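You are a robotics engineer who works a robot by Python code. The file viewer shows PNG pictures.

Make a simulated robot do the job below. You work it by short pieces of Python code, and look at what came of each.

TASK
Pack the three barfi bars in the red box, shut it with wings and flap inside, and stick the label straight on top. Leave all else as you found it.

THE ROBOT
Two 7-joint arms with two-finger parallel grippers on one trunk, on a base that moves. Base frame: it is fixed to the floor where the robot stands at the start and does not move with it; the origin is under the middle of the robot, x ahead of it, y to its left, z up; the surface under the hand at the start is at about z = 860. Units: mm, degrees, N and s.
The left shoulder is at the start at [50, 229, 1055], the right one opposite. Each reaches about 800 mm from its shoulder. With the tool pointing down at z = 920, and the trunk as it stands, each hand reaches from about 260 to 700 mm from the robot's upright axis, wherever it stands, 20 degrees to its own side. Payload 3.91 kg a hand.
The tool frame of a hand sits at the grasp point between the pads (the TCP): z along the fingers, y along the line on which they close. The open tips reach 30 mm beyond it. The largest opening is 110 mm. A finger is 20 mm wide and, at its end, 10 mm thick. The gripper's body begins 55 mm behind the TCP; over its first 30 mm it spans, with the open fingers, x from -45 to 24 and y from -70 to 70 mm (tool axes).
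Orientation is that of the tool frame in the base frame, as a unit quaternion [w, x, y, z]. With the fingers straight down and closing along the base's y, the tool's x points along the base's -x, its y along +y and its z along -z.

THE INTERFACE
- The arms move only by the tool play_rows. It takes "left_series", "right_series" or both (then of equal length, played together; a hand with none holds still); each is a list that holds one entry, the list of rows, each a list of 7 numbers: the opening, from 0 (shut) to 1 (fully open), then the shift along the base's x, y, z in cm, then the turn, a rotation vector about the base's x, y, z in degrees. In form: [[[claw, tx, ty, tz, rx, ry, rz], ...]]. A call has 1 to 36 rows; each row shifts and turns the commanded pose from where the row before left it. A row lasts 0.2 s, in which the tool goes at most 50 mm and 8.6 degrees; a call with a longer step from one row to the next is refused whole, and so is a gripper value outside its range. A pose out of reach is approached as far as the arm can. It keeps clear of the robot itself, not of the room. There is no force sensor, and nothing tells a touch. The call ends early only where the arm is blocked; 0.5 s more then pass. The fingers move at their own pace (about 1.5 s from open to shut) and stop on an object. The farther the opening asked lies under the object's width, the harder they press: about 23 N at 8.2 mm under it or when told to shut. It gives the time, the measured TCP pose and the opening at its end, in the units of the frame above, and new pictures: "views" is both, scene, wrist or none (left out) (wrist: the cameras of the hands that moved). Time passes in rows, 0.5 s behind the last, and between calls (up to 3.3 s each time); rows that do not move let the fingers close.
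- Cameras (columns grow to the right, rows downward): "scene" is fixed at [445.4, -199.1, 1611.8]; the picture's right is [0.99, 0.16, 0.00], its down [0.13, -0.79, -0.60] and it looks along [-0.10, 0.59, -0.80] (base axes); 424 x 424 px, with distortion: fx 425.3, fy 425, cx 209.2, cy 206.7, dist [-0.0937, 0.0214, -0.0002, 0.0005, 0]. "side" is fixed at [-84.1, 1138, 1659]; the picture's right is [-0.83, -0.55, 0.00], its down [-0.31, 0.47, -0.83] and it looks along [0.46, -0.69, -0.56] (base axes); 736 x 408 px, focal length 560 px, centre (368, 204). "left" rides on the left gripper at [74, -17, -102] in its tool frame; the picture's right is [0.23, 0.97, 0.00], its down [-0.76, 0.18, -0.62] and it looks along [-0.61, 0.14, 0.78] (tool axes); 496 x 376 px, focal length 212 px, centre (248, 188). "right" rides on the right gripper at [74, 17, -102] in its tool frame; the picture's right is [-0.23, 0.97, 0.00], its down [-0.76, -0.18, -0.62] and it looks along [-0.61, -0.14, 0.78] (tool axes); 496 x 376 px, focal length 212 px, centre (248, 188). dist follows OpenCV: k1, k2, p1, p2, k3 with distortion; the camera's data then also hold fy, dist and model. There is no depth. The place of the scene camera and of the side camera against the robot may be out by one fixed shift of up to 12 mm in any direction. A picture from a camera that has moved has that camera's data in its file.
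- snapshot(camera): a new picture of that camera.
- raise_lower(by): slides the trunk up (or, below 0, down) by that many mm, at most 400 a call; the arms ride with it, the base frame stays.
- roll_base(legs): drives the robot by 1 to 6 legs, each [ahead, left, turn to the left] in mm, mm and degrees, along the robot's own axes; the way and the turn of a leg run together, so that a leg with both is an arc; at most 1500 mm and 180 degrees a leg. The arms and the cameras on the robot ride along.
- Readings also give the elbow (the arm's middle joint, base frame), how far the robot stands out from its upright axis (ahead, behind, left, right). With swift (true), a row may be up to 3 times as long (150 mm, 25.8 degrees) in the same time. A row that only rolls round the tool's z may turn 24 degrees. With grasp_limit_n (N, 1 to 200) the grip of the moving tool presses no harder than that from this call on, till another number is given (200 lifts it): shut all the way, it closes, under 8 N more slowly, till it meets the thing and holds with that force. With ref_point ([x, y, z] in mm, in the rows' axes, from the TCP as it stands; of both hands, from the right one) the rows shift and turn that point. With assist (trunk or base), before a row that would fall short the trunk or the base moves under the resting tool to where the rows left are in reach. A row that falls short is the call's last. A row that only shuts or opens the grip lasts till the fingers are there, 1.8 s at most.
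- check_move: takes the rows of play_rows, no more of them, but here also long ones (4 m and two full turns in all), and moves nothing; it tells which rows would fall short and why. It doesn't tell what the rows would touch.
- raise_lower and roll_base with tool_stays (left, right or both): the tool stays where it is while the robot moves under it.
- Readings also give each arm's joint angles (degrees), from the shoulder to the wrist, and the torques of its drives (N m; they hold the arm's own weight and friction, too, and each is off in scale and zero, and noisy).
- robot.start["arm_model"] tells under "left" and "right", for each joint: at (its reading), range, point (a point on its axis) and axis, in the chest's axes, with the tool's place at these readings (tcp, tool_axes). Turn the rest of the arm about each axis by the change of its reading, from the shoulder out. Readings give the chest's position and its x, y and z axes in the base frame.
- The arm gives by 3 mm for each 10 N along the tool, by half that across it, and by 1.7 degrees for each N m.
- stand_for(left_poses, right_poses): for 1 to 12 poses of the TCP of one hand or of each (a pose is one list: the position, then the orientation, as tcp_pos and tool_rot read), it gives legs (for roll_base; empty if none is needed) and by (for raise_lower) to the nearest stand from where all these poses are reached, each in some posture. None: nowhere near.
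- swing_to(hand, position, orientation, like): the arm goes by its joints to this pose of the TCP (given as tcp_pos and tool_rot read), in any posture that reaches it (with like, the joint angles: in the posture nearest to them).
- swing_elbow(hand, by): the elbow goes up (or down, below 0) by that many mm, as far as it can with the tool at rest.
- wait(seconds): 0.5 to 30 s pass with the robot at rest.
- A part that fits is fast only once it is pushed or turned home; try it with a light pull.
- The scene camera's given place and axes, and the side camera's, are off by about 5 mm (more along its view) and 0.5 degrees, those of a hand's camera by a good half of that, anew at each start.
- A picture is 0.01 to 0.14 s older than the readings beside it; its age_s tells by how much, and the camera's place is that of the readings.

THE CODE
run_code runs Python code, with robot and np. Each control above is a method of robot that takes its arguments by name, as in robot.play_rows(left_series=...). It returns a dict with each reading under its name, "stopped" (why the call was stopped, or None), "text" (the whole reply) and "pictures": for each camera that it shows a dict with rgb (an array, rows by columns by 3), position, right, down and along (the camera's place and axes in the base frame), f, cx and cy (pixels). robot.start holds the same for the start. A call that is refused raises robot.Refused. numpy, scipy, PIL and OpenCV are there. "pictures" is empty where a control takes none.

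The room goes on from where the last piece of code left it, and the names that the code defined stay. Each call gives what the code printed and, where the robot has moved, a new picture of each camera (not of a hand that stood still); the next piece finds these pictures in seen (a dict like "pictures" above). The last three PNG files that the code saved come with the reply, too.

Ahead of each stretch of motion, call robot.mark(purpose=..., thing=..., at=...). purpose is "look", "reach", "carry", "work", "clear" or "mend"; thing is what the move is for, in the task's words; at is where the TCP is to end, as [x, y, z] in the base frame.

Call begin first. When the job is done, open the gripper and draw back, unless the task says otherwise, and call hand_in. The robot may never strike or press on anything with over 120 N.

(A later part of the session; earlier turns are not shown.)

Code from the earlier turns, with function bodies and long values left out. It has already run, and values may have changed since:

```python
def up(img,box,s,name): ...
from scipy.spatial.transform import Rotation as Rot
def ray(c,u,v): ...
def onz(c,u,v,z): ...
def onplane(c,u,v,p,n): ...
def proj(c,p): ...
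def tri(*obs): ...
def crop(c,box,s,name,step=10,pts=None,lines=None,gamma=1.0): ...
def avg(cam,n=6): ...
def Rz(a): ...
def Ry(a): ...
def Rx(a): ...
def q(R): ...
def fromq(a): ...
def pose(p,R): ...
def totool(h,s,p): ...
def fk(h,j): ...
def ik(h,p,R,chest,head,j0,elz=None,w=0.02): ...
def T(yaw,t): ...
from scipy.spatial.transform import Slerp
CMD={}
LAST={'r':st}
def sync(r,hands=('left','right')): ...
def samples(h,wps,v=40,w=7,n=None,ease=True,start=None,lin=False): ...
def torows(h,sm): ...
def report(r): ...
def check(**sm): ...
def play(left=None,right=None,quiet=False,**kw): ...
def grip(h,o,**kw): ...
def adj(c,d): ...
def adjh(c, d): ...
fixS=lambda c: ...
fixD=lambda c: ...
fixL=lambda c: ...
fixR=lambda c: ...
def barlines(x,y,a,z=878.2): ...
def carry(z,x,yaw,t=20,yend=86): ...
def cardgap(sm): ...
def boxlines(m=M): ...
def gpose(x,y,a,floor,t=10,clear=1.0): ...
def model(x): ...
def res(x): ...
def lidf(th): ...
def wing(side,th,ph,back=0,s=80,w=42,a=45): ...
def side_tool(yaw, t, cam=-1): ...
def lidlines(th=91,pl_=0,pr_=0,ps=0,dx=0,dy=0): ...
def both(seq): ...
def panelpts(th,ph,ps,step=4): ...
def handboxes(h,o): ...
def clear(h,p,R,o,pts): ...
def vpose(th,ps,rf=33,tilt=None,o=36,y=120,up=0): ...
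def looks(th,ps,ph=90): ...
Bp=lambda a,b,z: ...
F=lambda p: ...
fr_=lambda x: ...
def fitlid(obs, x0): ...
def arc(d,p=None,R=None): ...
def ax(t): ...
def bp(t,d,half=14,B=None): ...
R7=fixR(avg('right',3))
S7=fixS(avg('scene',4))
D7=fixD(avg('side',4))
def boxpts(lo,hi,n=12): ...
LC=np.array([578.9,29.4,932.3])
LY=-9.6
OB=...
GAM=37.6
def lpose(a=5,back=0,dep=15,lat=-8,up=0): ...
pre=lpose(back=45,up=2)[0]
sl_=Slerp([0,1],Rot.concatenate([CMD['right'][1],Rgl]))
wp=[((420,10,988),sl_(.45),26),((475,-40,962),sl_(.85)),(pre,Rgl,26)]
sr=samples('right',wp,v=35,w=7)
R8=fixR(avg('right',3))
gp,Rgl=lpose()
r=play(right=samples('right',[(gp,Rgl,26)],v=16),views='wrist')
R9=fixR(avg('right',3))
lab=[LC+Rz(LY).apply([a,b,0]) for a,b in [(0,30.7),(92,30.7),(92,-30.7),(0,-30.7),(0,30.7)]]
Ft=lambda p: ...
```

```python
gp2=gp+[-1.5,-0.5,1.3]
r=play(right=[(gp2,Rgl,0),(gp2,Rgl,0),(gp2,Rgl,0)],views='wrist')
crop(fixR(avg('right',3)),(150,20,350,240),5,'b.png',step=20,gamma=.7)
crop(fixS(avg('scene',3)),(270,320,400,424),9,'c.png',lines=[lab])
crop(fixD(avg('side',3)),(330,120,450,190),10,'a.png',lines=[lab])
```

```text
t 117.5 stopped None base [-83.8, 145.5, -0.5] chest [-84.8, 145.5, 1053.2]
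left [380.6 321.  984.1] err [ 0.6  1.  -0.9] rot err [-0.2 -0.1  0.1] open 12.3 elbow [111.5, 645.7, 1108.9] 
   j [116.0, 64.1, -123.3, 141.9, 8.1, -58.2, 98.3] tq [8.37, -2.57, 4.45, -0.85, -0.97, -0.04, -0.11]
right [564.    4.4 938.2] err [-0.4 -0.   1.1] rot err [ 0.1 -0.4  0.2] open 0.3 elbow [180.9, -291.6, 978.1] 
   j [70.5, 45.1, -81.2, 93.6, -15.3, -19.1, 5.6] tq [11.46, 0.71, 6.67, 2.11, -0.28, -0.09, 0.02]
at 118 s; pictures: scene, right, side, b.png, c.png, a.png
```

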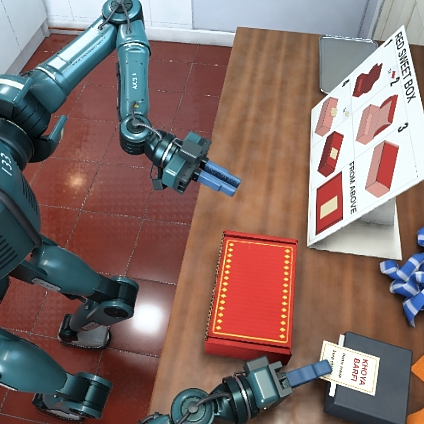

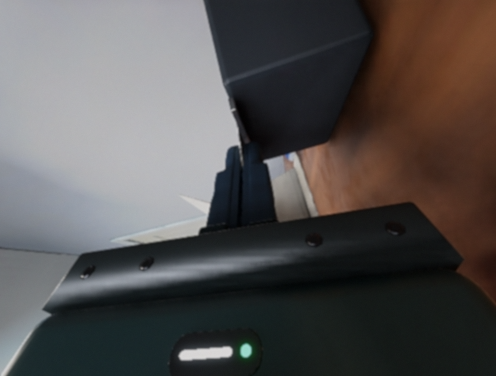

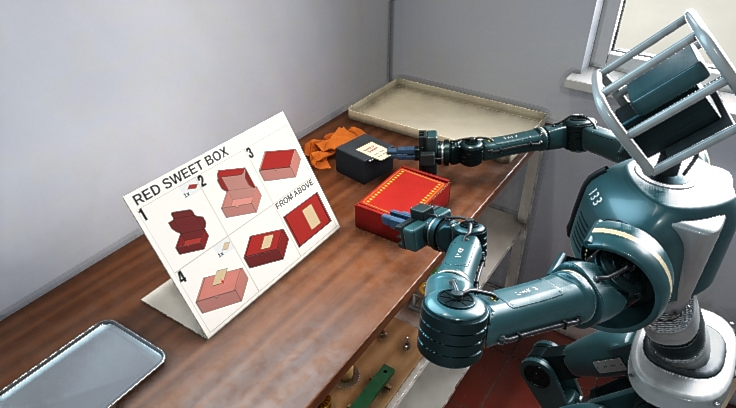

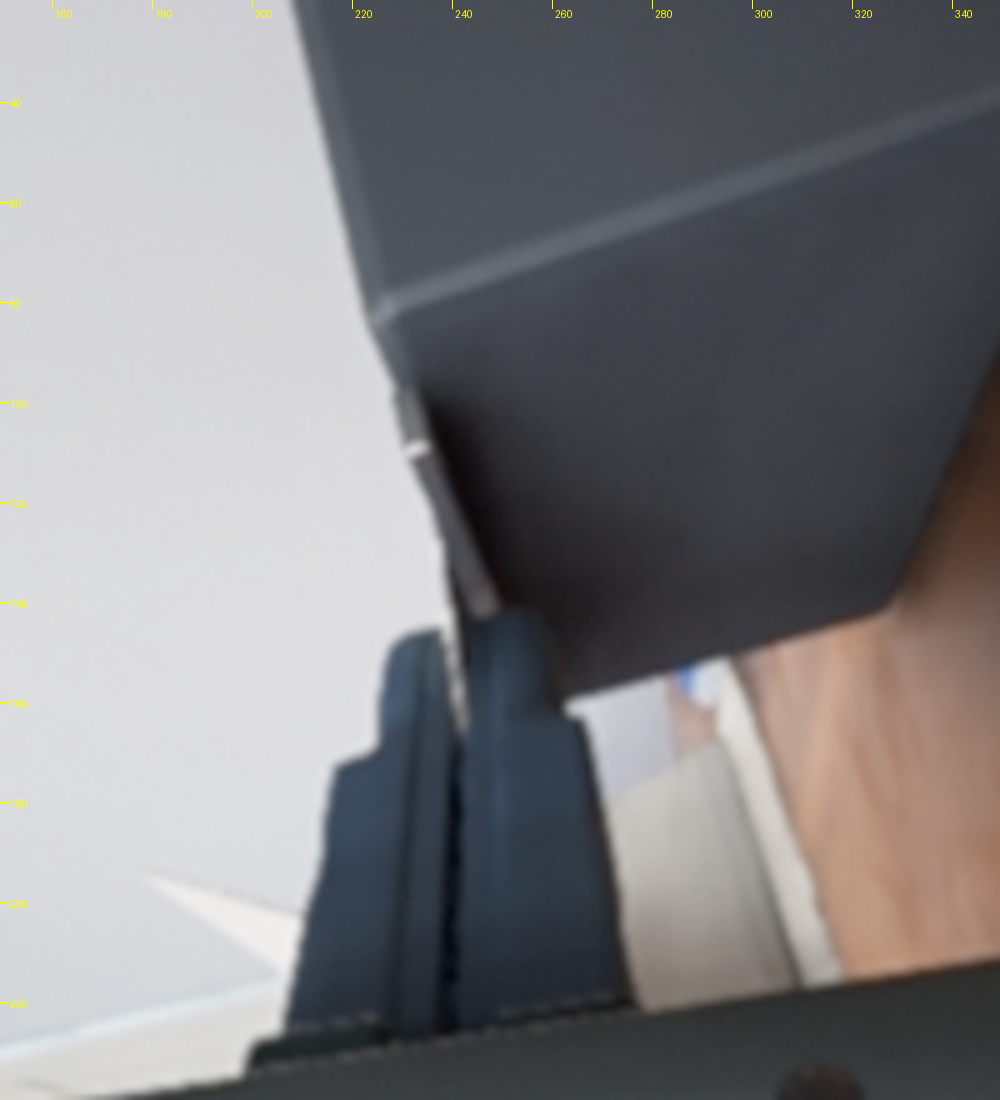

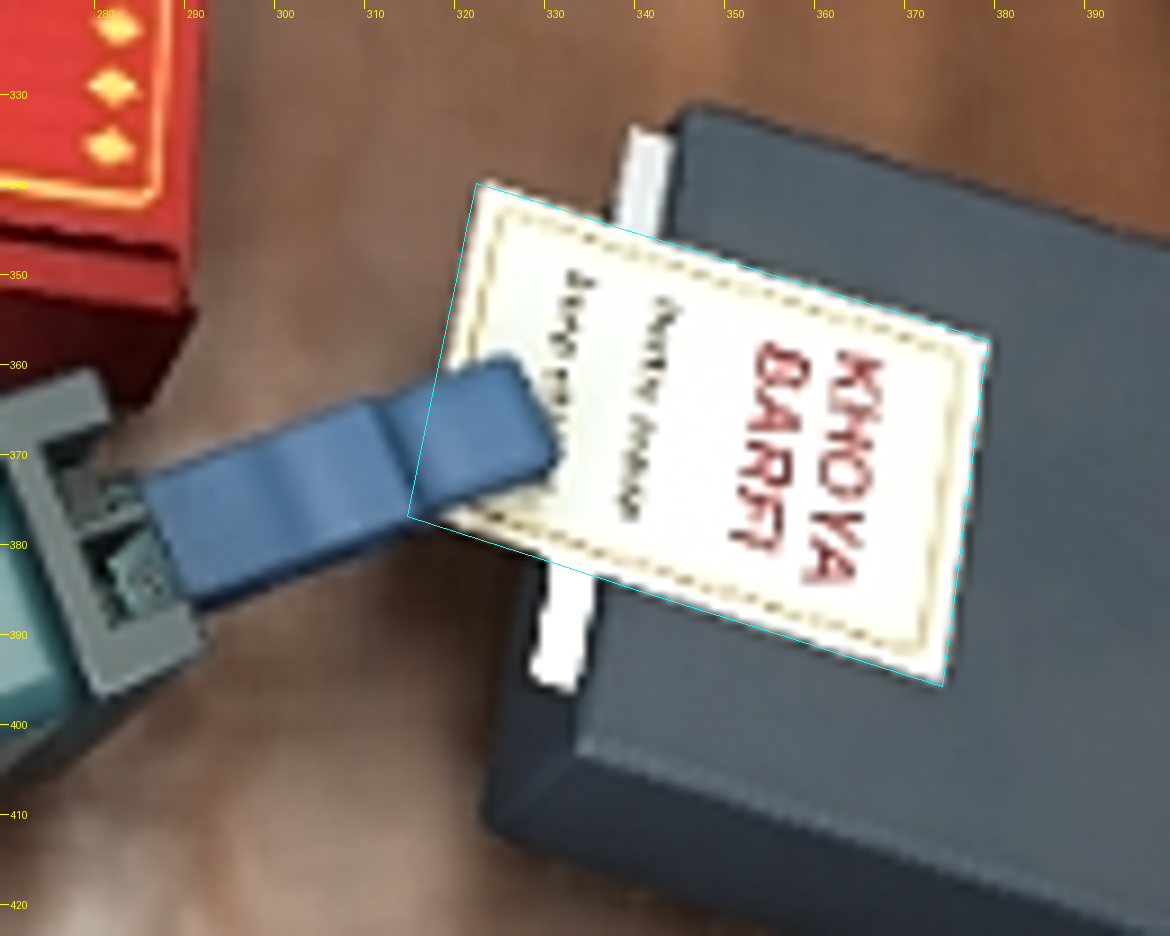

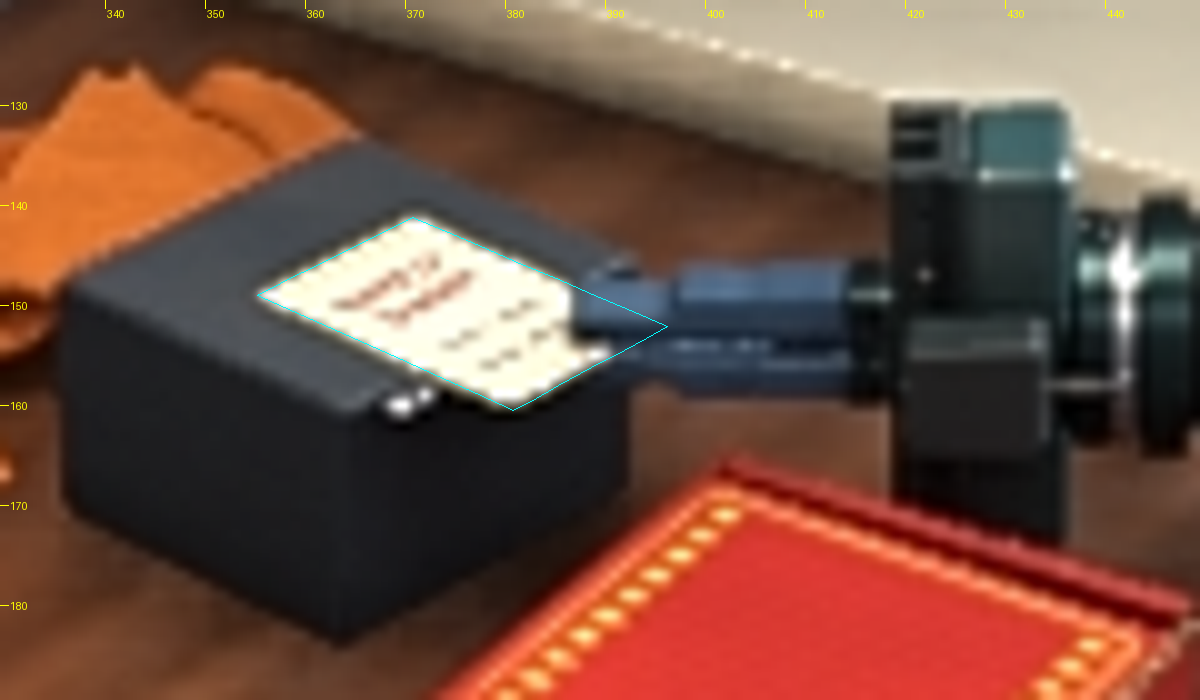

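```python
piv=LC+Rz(LY).apply([92,0,0]); axl=Rz(LY).apply([0,1,0]); pg,Rg_=CMD['right'][:2]
def peel(a,ar,up=0,backx=0):
    Q=Rot.from_rotvec(axl*np.radians(a)); return piv+Q.apply(pg-piv)+[0,0,up]-backx*Rz(LY).apply([1,0,0]),Rot.from_rotvec(axl*np.radians(ar))*Rg_,0
sr=[peel(2,1),peel(5,3),peel(9,6),peel(13,9),peel(16,11)]
robot.mark(purpose='work',thing='label',at=sr[-1][0].tolist())
r=play(right=sr,views='wrist')
def lablook():
    crop(fixR(avg('right',3)),(120,0,350,240),4.5,'b.png',step=20,gamma=.7)
    crop(fixS(avg('scene',3)),(270,320,400,424),9,'c.png',lines=[lab])
    crop(fixD(avg('side',3)),(330,110,450,190),10,'a.png',lines=[lab])
lablook()
```

```text
t 118.9 stopped None base [-83.8, 145.5, -0.5] chest [-84.6, 145.5, 1053.1]
left [380.8 320.9 984. ] err [ 0.8  0.9 -1. ] rot err [-0.2 -0.1  0.1] open 12.3 elbow [111.5, 645.7, 1108.9] 
   j [116.0, 64.0, -123.3, 141.9, 8.1, -58.2, 98.3] tq [9.08, -2.21, 4.07, -0.39, -0.85, 0.04, -0.09]
right [568.2   3.9 964.7] err [-0.9  0.3 -0.5] rot err [ 0.3 -0.   0. ] open 0.2 elbow [192.8, -290.7, 1052.3] 
   j [90.9, 45.3, -99.5, 94.0, 12.6, -18.9, 1.1] tq [13.53, -0.23, 7.42, 0.72, -0.29, 0.23, -0.01]
at 119 s; pictures: scene, right, side, b.png, c.png, a.png
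```

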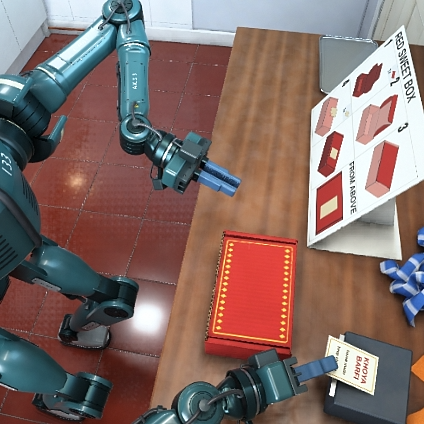

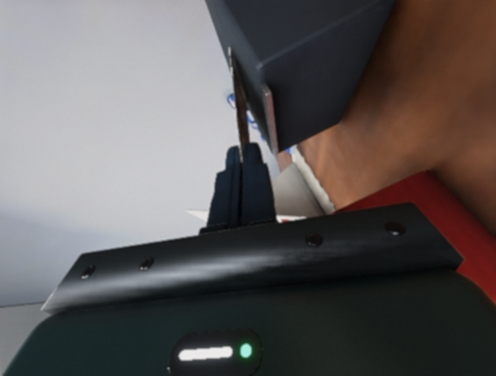

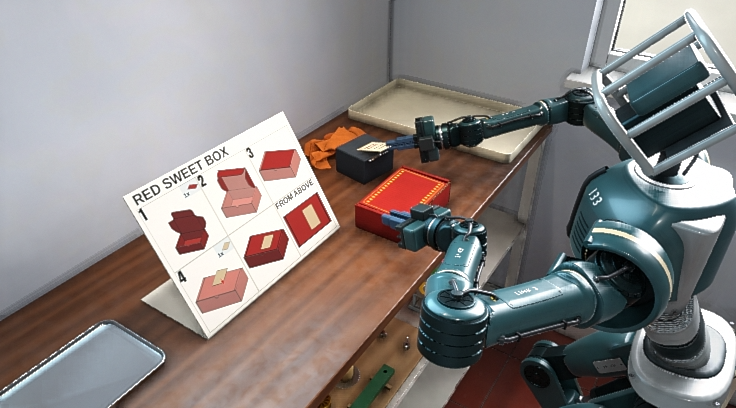

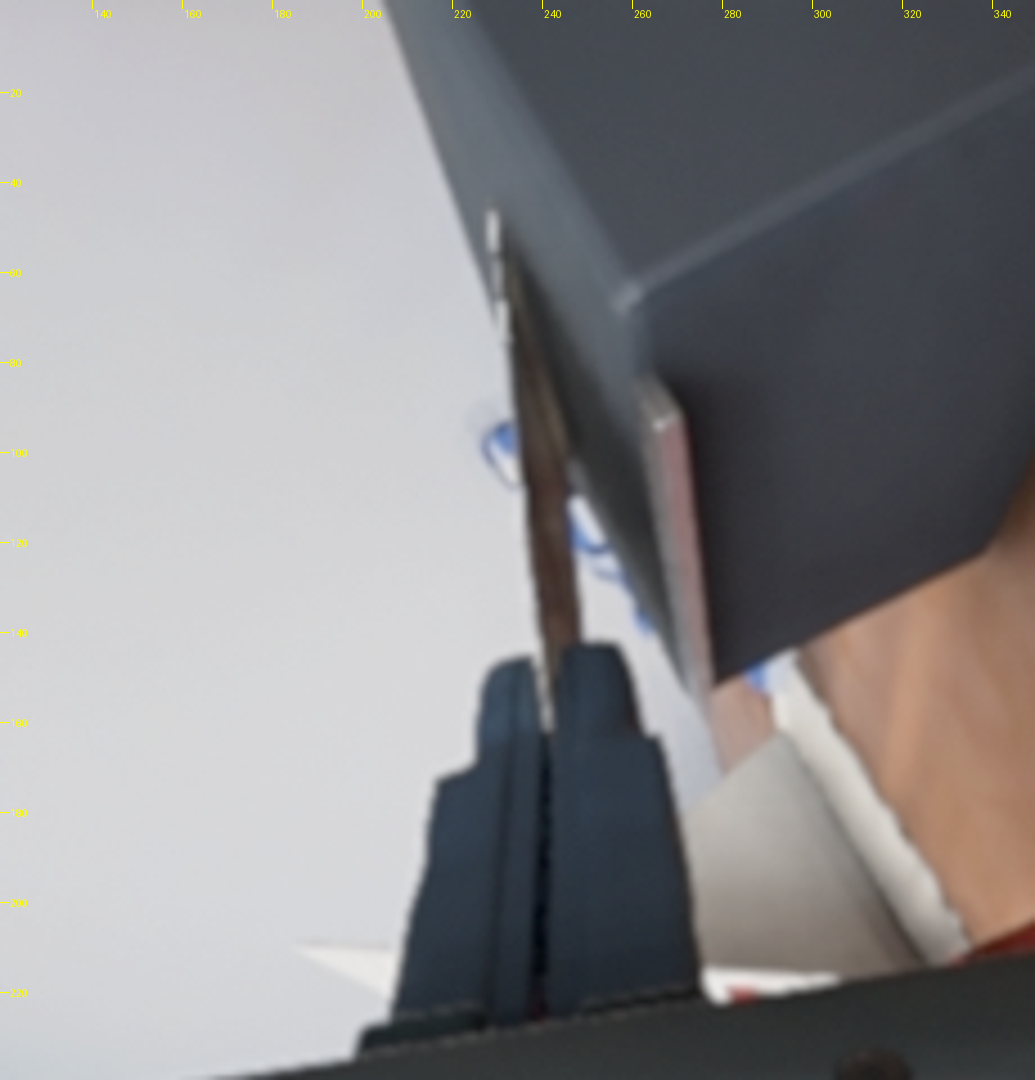

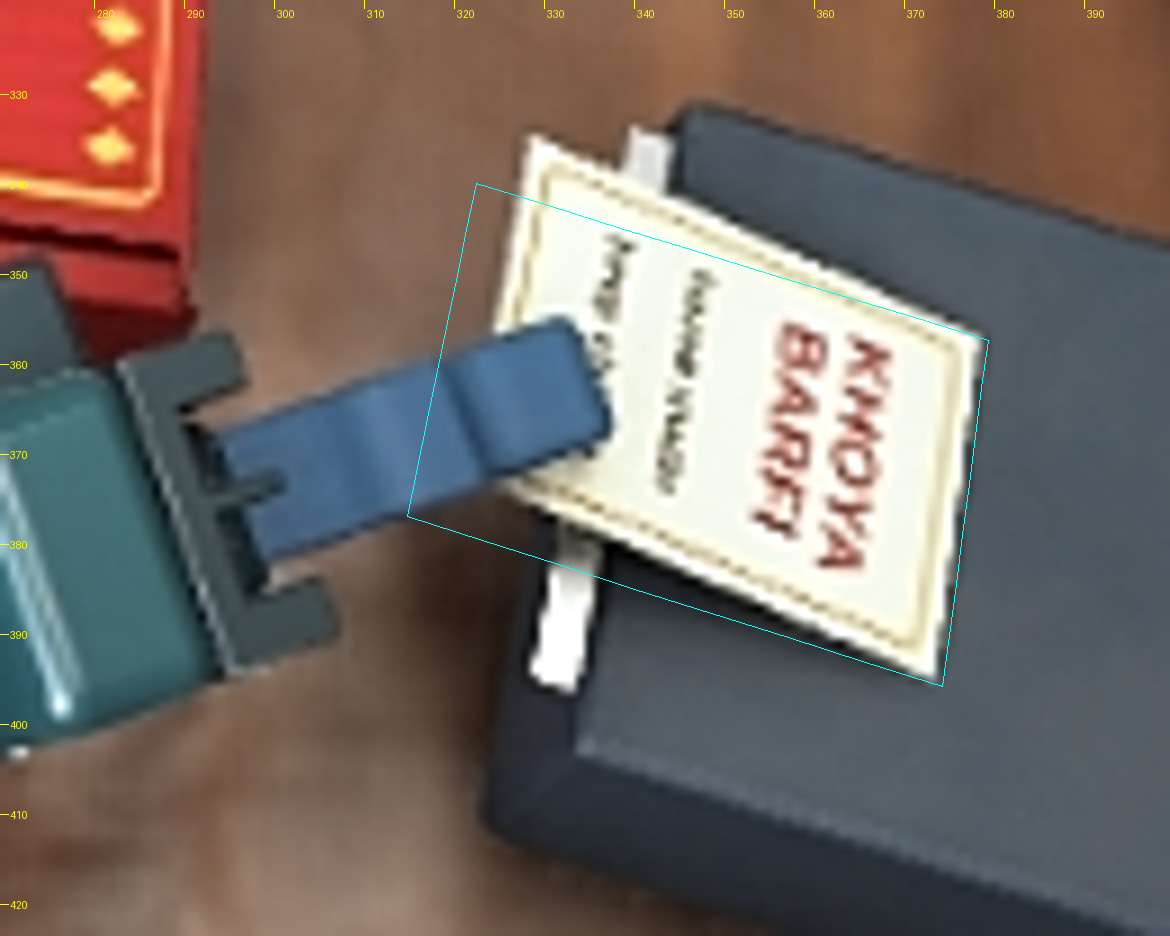

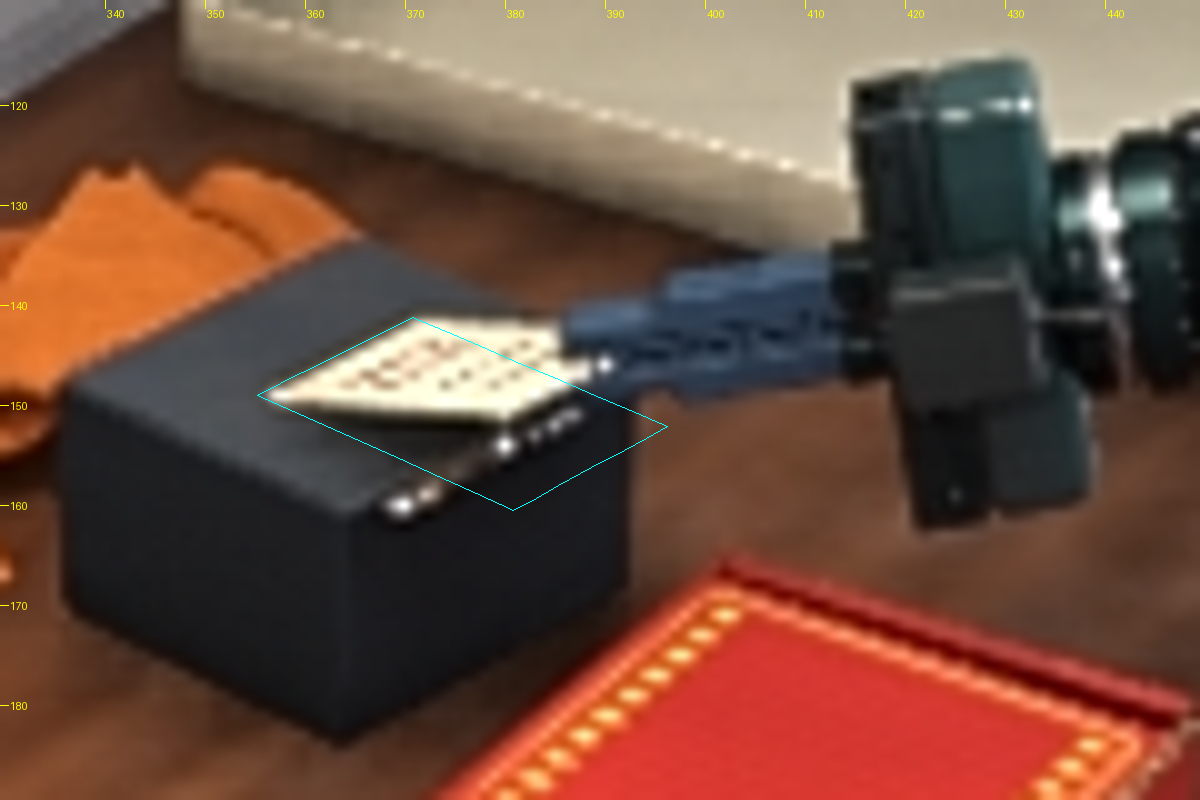

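```python
# label frame in the tool: origin at the middle of its near edge
rr=LAST['r']; Rl0=Rz(LY)*Ry(5); R_tl=Rgl.inv()*Rl0
p_tl=Rgl.inv().apply(LC+[0,0,2.0]-np.array([564.0,4.4,938.2])); print(p_tl)
CX,CY,ZL=465.5,141.5,924.5
def put(a,up,cx=None,cy=None,yaw=0):
    Rl=Rz(yaw)*Ry(a); far=np.array([CX if cx is None else cx,CY if cy is None else cy,ZL+up])+Rz(yaw).apply([46,0,0])
    near=far-Rl.apply([92,0,0]); R=Rl*R_tl.inv(); return near-R.apply(p_tl),R
hov=put(14,22); print(hov[0],clear('right',*put(14,0),0,OB))
pc,Rc=CMD['right'][:2]
wp=[(pc+[-6,0,28],Rc,0,14),((505,45,1005),None),((430,95,1003),hov[1]),(hov[0]+[2,0,14],hov[1]),(hov[0],hov[1],0,14)]
sr=samples('right',wp,v=28)
for p,R,o in sr: print(p.round(),clear('right',p,R,o,OB))
c_=check(right=sr+samples('right',[put(14,0)],start=sr[-1]))
```

```text
[-15.    1.1  25. ]
[412.2 114.4 972.4] {'box': (7.7, 'F+'), 'disp': (181.9, 'f-'), 'bar': (175.8, 'f-'), 'low': 888}
[569.   4. 972.] {'box': (29.8, 'body'), 'disp': (26.0, 'f+'), 'bar': (23.9, 'f+'), 'low': 912}
[567.   4. 985.] {'box': (30.7, 'body'), 'disp': (38.0, 'f+'), 'bar': (36.2, 'f+'), 'low': 924}
[562.   4. 994.] {'box': (34.1, 'body'), 'disp': (48.2, 'f+'), 'bar': (46.2, 'f+'), 'low': 933}
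[ 546.   15. 1000.] {'box': (29.8, 'body'), 'disp': (61.9, 'f+'), 'bar': (58.3, 'f+'), 'low': 940}
[ 520.   34. 1004.] {'box': (26.5, 'body'), 'disp': (84.1, 'f+'), 'bar': (79.0, 'f+'), 'low': 944}
[ 497.   50. 1005.] {'box': (24.3, 'body'), 'disp': (105.6, 'f+'), 'bar': (99.7, 'f+'), 'low': 944}
[ 474.   64. 1005.] {'box': (21.4, 'body'), 'disp': (128.1, 'f+'), 'bar': (121.9, 'f+'), 'low': 944}
[ 451.   79. 1004.] {'box': (18.1, 'body'), 'disp': (151.2, 'f+'), 'bar': (144.8, 'f+'), 'low': 943}
[ 431.   94. 1003.] {'box': (17.9, 'body'), 'disp': (171.9, 'f+'), 'bar': (165.3, 'f+'), 'low': 941}
[416. 113. 990.] {'box': (23.2, 'body'), 'disp': (186.4, 'f+'), 'bar': (180.4, 'f+'), 'low': 928}
[413. 114. 978.] {'box': (23.3, 'body'), 'disp': (186.8, 'f-'), 'bar': (180.8, 'f-'), 'low': 916}
[412. 114. 972.] {'box': (22.3, 'body'), 'disp': (185.8, 'f-'), 'bar': (179.9, 'f-'), 'low': 910}
every row is in reach
at 119 s; pictures: scene, side
```

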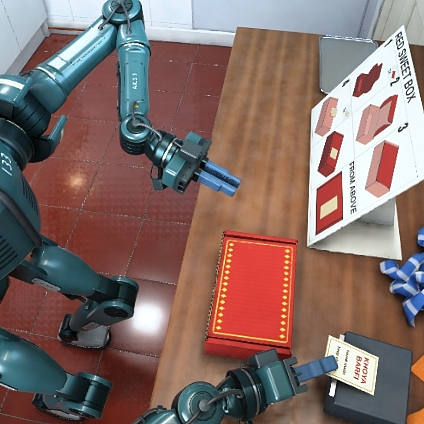

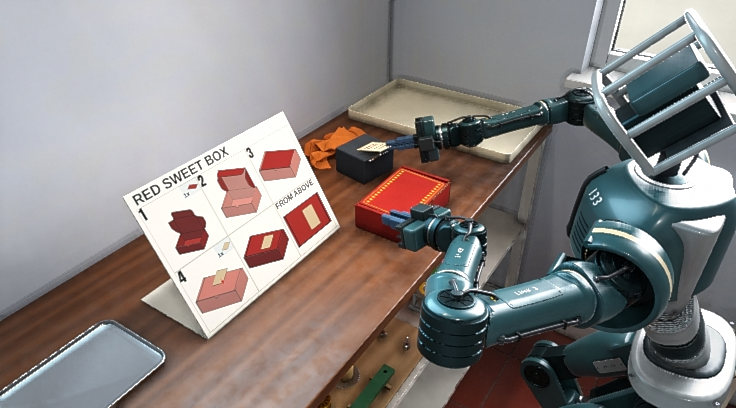

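```python
robot.mark(purpose='carry',thing='label',at=put(14,0)[0].tolist())
r=play(right=sr,views='wrist')
S10=fixS(avg('scene',5)); D10=fixD(avg('side',5)); R10=fixR(avg('right',3)); L10=fixL(avg('left',3))
def labline(a,up):
    Rl=Ry(a); far=np.array([CX+46,CY,ZL+up]); return [far+Rl.apply([x,y,0]) for x,y in [(0,30.7),(-92,30.7),(-92,-30.7),(0,-30.7),(0,30.7)]]
crop(S10,(195,220,305,370),8,'c.png',lines=[labline(14,22)],gamma=.9)
crop(D10,(345,140,465,230),10,'a.png',lines=[labline(14,22)],gamma=.9)
crop(R10,(140,0,360,240),4.5,'b.png',step=20,lines=[labline(14,22)],gamma=.7)
```

```text
t 121.8 stopped None base [-83.8, 145.5, -0.5] chest [-84.6, 145.5, 1053.2]
left [380.8 320.9 983.9] err [ 0.8  0.9 -1.1] rot err [-0.2 -0.1  0.1] open 12.3 elbow [111.5, 645.7, 1108.9] 
   j [116.0, 64.0, -123.3, 141.9, 8.1, -58.2, 98.3] tq [9.35, -2.87, 4.48, -0.45, -0.88, 0.01, -0.09]
right [412.7 115.1 973.1] err [0.5 0.7 0.7] rot err [0.2 0.1 0. ] open 0.2 elbow [194.7, -292.5, 1046.1] 
   j [89.2, 44.8, -98.1, 125.1, 3.6, -41.4, 6.5] tq [10.94, -0.16, 6.59, 1.15, -0.62, 0.14, -0.05]
at 122 s; pictures: scene, right, side, c.png, a.png, b.png
```

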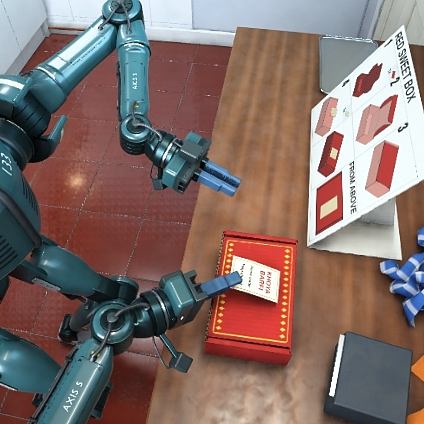

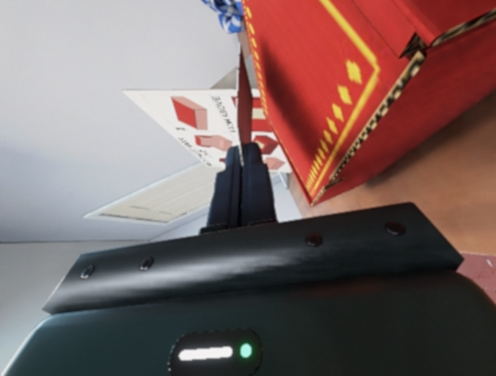

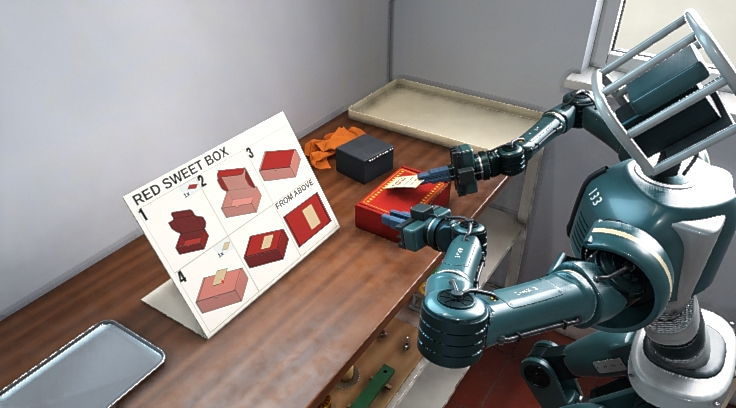

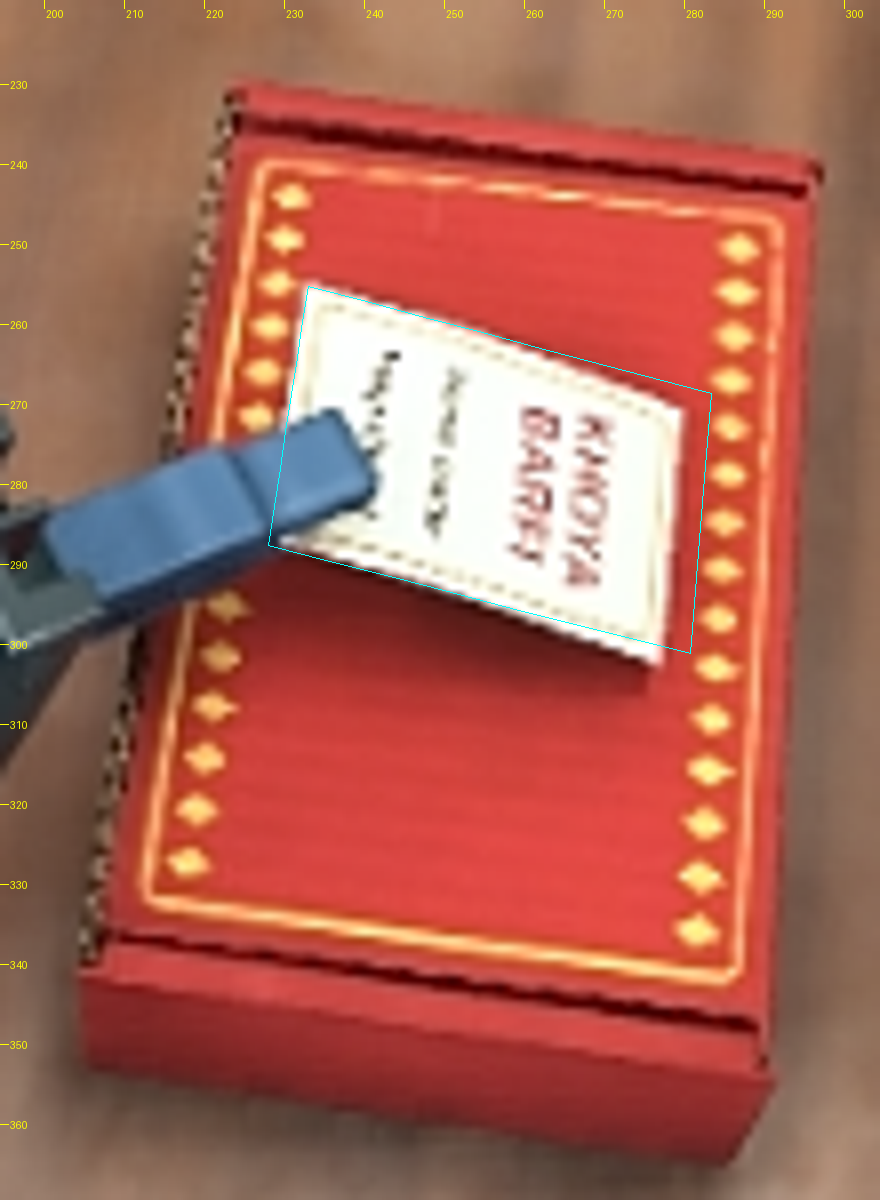

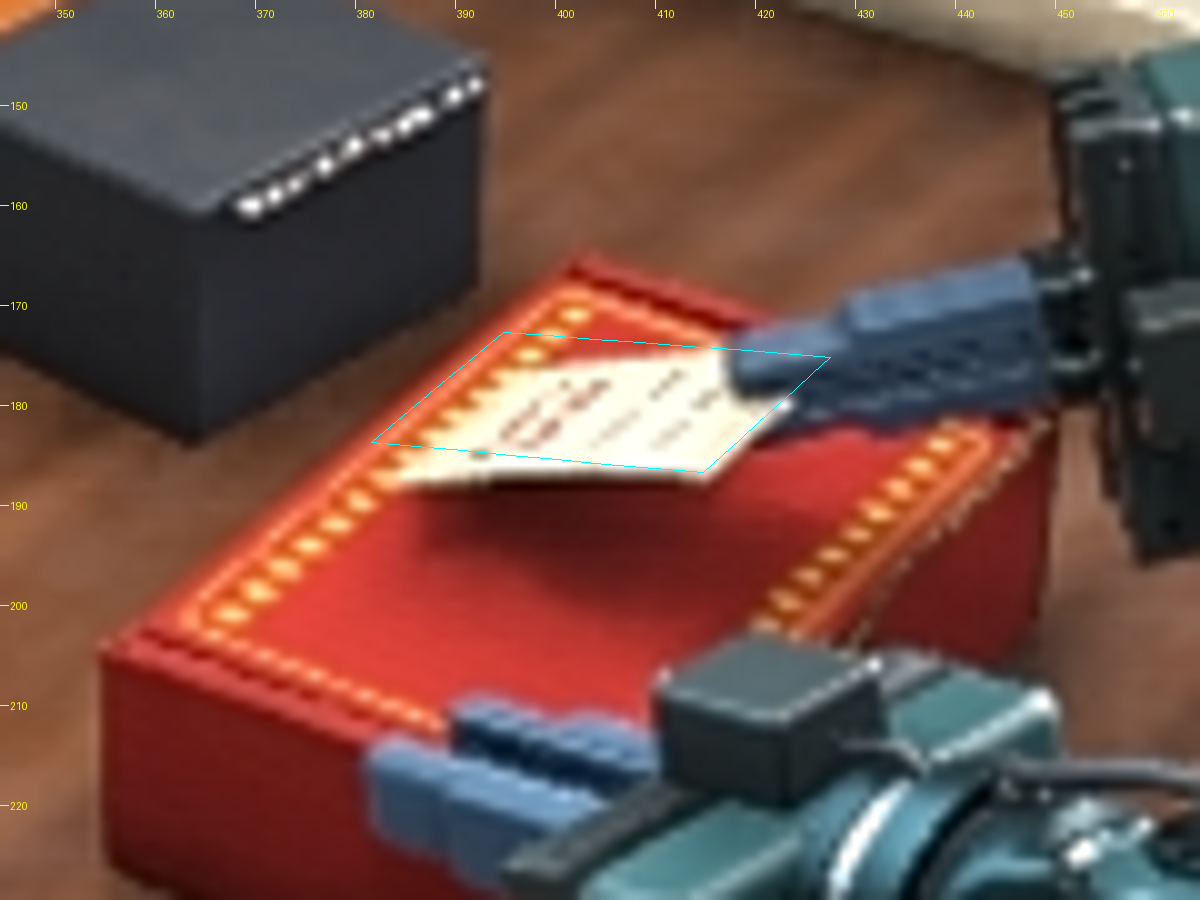

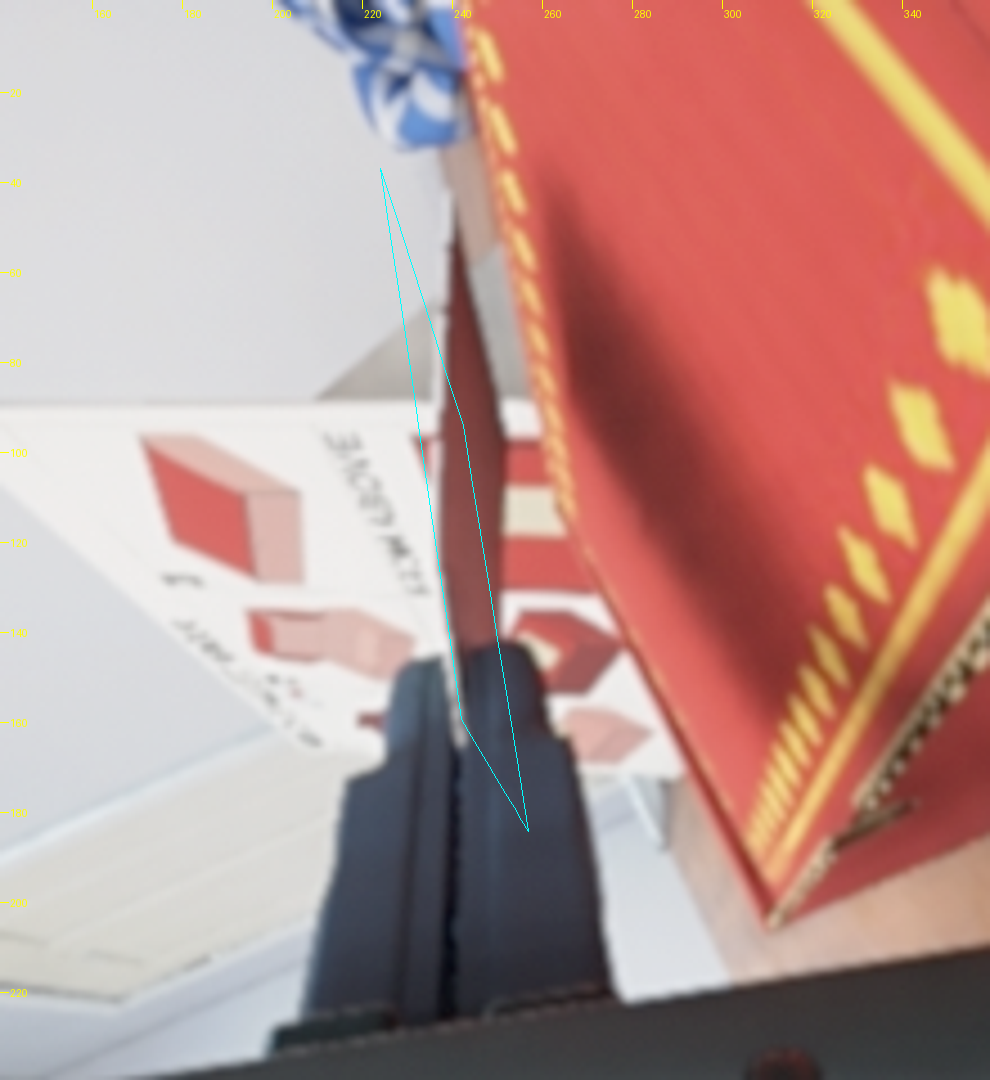

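```python
fl=tri((S10,279.8,270.3),(D10,383.5,188.3),(R10,251,97)); nl=tri((S10,232.8,254.7),(D10,415.3,187.2)); fr=tri((S10,277.3,302.7),(R10,239.5,41.5)); print(fl,fr,nl)
print('far edge',onz(S10,279.8,270.3,fl[0][2]),onz(S10,277.3,302.7,fl[0][2]))
G=[onz(S10,*p,z) for p,z in [((227,239.4),922.5),((292,246.4),925),((286.5,342),925),((212.3,332),922.5)]]; print(G,np.mean(G,0))
print('frame yaw',[round(np.degrees(np.arctan2(*(G[i]-G[j])[:2]*[-1,1])),2) for i,j in((0,3),(1,2))],np.degrees(np.arctan2(-(onz(S10,279.8,270.3,936)-onz(S10,277.3,302.7,936))[0],61)))
print('frame tri',tri((S10,292,246.4),(D10,362.8,202)),tri((S10,286.5,342),(D10,401,168)))
def press(x,y,z,yaw=-40,t=22):
    R=T(yaw,t); return np.array([x,y,z])+[0,0,10*np.sin(np.radians(t))]-30*R.apply([0,0,1]),R
def handpts(h,p,R,o): return np.vstack([p+R.apply(boxpts(lo,hi,9)) for lo,hi in handboxes(h,o).values()])
fin=put(12,2); RH={'right':handpts('right',*fin,8)}
for yaw,t in((-40,22),(-55,22),(-60,15)):
    print(yaw,t,clear('left',*press(497,143,925,yaw,t),0,RH),clear('left',*press(497,143,955,yaw,t),0,RH),ik('left',*press(497,143,925,yaw,t),np.array([-84,145,1053]),0,LAST['r']['left_joint angles'],elz=1100))
```

```text
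(array([505.5, 173.6, 938.5]), [1.2, 1.7, 1.8]) (array([505.8, 112.6, 937.6]), [1.5, 1.5]) (array([421.1, 173.1, 968.7]), [0.6, 0.6])
far edge [506.3 172.6 938.5] [506.6 110.9 938.5]
[array([404.7, 230.7, 922.5]), array([526.4, 233.4, 925. ]), array([528. ,  50.8, 925. ]), array([406.3,  49.2, 922.5])] [466.4 141.  923.8]
frame yaw [np.float64(0.5), np.float64(0.51)] 0.31445704905760774
frame tri (array([525.6, 233.6, 923.8]), [1.0, 1.0]) (array([528.2,  50.8, 925.3]), [0.2, 0.2])
-40 22 {'right': (28.1, 'body'), 'low': 925} {'right': (40.9, 'F-'), 'low': 955} (array([ 98.6,  16.5, -88.4,  75.5,  89.6, -75.3,  20.1]), 0.0, array([ 265.4,  442.8, 1099. ]))
-55 22 {'right': (35.8, 'body'), 'low': 925} {'right': (44.7, 'F-'), 'low': 955} (array([ 98.2,  16.9, -88. ,  72.1,  95.9, -74.5,   0.7]), 0.0, array([ 265.2,  445.2, 1096.6]))
-60 15 {'right': (39.5, 'F-'), 'low': 925} {'right': (45.5, 'f-'), 'low': 955} (array([ 97.8,  11.2, -86.3,  62.9,  96.5, -83.3,  -7.8]), 0.0, array([ 270.9,  414.6, 1096. ]))
at 122 s; pictures: none, as the robot has not moved
```

```python
def press(x,y,z,yaw=-58,t=16):   # x,y,z: middle of the fingertips' lowest edge
    R=T(yaw,t); return np.array([x,y,z])-R.apply([9,0,29.6]),R
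pc,Rc=CMD['right'][:2]; Rn=Rz(0.2)*Rc
sr=samples('right',[(pc+[4.5,-0.7,-6],Rn,0),(pc+[5,-0.7,-13.5],Rn,0),(pc+[3.2,-0.7,-22],Rn,0)],v=3.5)
hl=press(501,142,952)
sl=samples('left',[((440,265,1005),T(-35,45),0),(hl[0]+[-6,16,12],T(-55,19)),(hl[0],hl[1],0,20)],v=35)
print(len(sl),len(sr)); n=len(sl); sr=samples('right',[(pc+[4.5,-0.7,-6],Rn,0),(pc+[5,-0.7,-13.5],Rn,0),(pc+[3.2,-0.7,-22],Rn,0)],n=n)
for (p,R,o),(p2,R2,_) in zip(sl,sr): print(p.round(),clear('left',p,R,o,{'box':OB['box'],'right':handpts('right',p2,R2,0)}))
c_=check(left=sl,right=sr)
if 'every row' in c_['text']:
    robot.mark(purpose='carry',thing='label',at=sr[-1][0].tolist())
    r=play(left=sl,right=sr,views='wrist')
def tgt(): return [np.array([466.4,141,924])+Rz(.5).apply([x,y,x*0.02]) for x,y in [(46,30.7),(-46,30.7),(-46,-30.7),(46,-30.7),(46,30.7)]]
def lablook():
    crop(fixS(avg('scene',3)),(195,220,305,370),7,'c.png',lines=[tgt()],gamma=.9)
    crop(fixL(avg('left',2)),(120,20,420,240),4,'a.png',step=20,lines=[tgt()])
    crop(fixR(avg('right',2)),(140,0,380,240),4,'b.png',step=20,gamma=.7)
lablook()
```

```text
13 9
[385. 318. 988.] {'box': (67.3, 'f-'), 'right': (148.7, 'body'), 'low': 916}
[394. 312. 993.] {'box': (65.0, 'f-'), 'right': (145.4, 'body'), 'low': 930}
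[405. 304. 998.] {'box': (61.3, 'f-'), 'right': (140.2, 'body'), 'low': 946}
[ 416.  293. 1001.] {'box': (57.3, 'f-'), 'right': (132.1, 'f-'), 'low': 962}
[ 427.  281. 1004.] {'box': (53.9, 'f-'), 'right': (119.9, 'f-'), 'low': 977}
[ 438.  268. 1005.] {'box': (52.0, 'f-'), 'right': (107.5, 'f-'), 'low': 977}
[ 449.  251. 1005.] {'box': (50.4, 'f-'), 'right': (94.0, 'f-'), 'low': 975}
[ 462.  230. 1004.] {'box': (48.3, 'f-'), 'right': (78.1, 'f-'), 'low': 973}
[ 474.  205. 1002.] {'box': (45.7, 'f-'), 'right': (64.4, 'f-'), 'low': 971}
[485. 181. 999.] {'box': (42.6, 'f-'), 'right': (55.0, 'f-'), 'low': 968}
[494. 161. 996.] {'box': (39.0, 'f-'), 'right': (49.8, 'f-'), 'low': 964}
[499. 148. 989.] {'box': (32.1, 'f+'), 'right': (47.3, 'f-'), 'low': 957}
[501. 142. 983.] {'box': (26.3, 'f+'), 'right': (46.5, 'F-'), 'low': 951}
every row is in reach
t 125.0 stopped None base [-83.8, 145.5, -0.5] chest [-84.6, 145.5, 1052.7]
left [500.8 143.  983.1] err [-0.5  1.4  0.2] rot err [-0.2 -0.1 -0.3] open 0.1 elbow [257.4, 395.1, 1164.3] 
   j [112.1, 8.2, -108.8, 59.0, 119.6, -72.8, -11.2] tq [16.65, 0.64, 4.59, -2.6, -0.04, 0.32, -0.14]
right [415.9 114.6 951.3] err [0.5 0.9 0.9] rot err [0.1 0.  0.2] open 0.2 elbow [192.5, -292.3, 1030.8] 
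   j [85.2, 44.7, -98.0, 123.4, -0.8, -39.7, 7.3] tq [10.54, -0.22, 7.28, 1.66, -0.66, 0.05, -0.02]
at 125 s; pictures: scene, right, left, side, c.png, a.png, b.png
```

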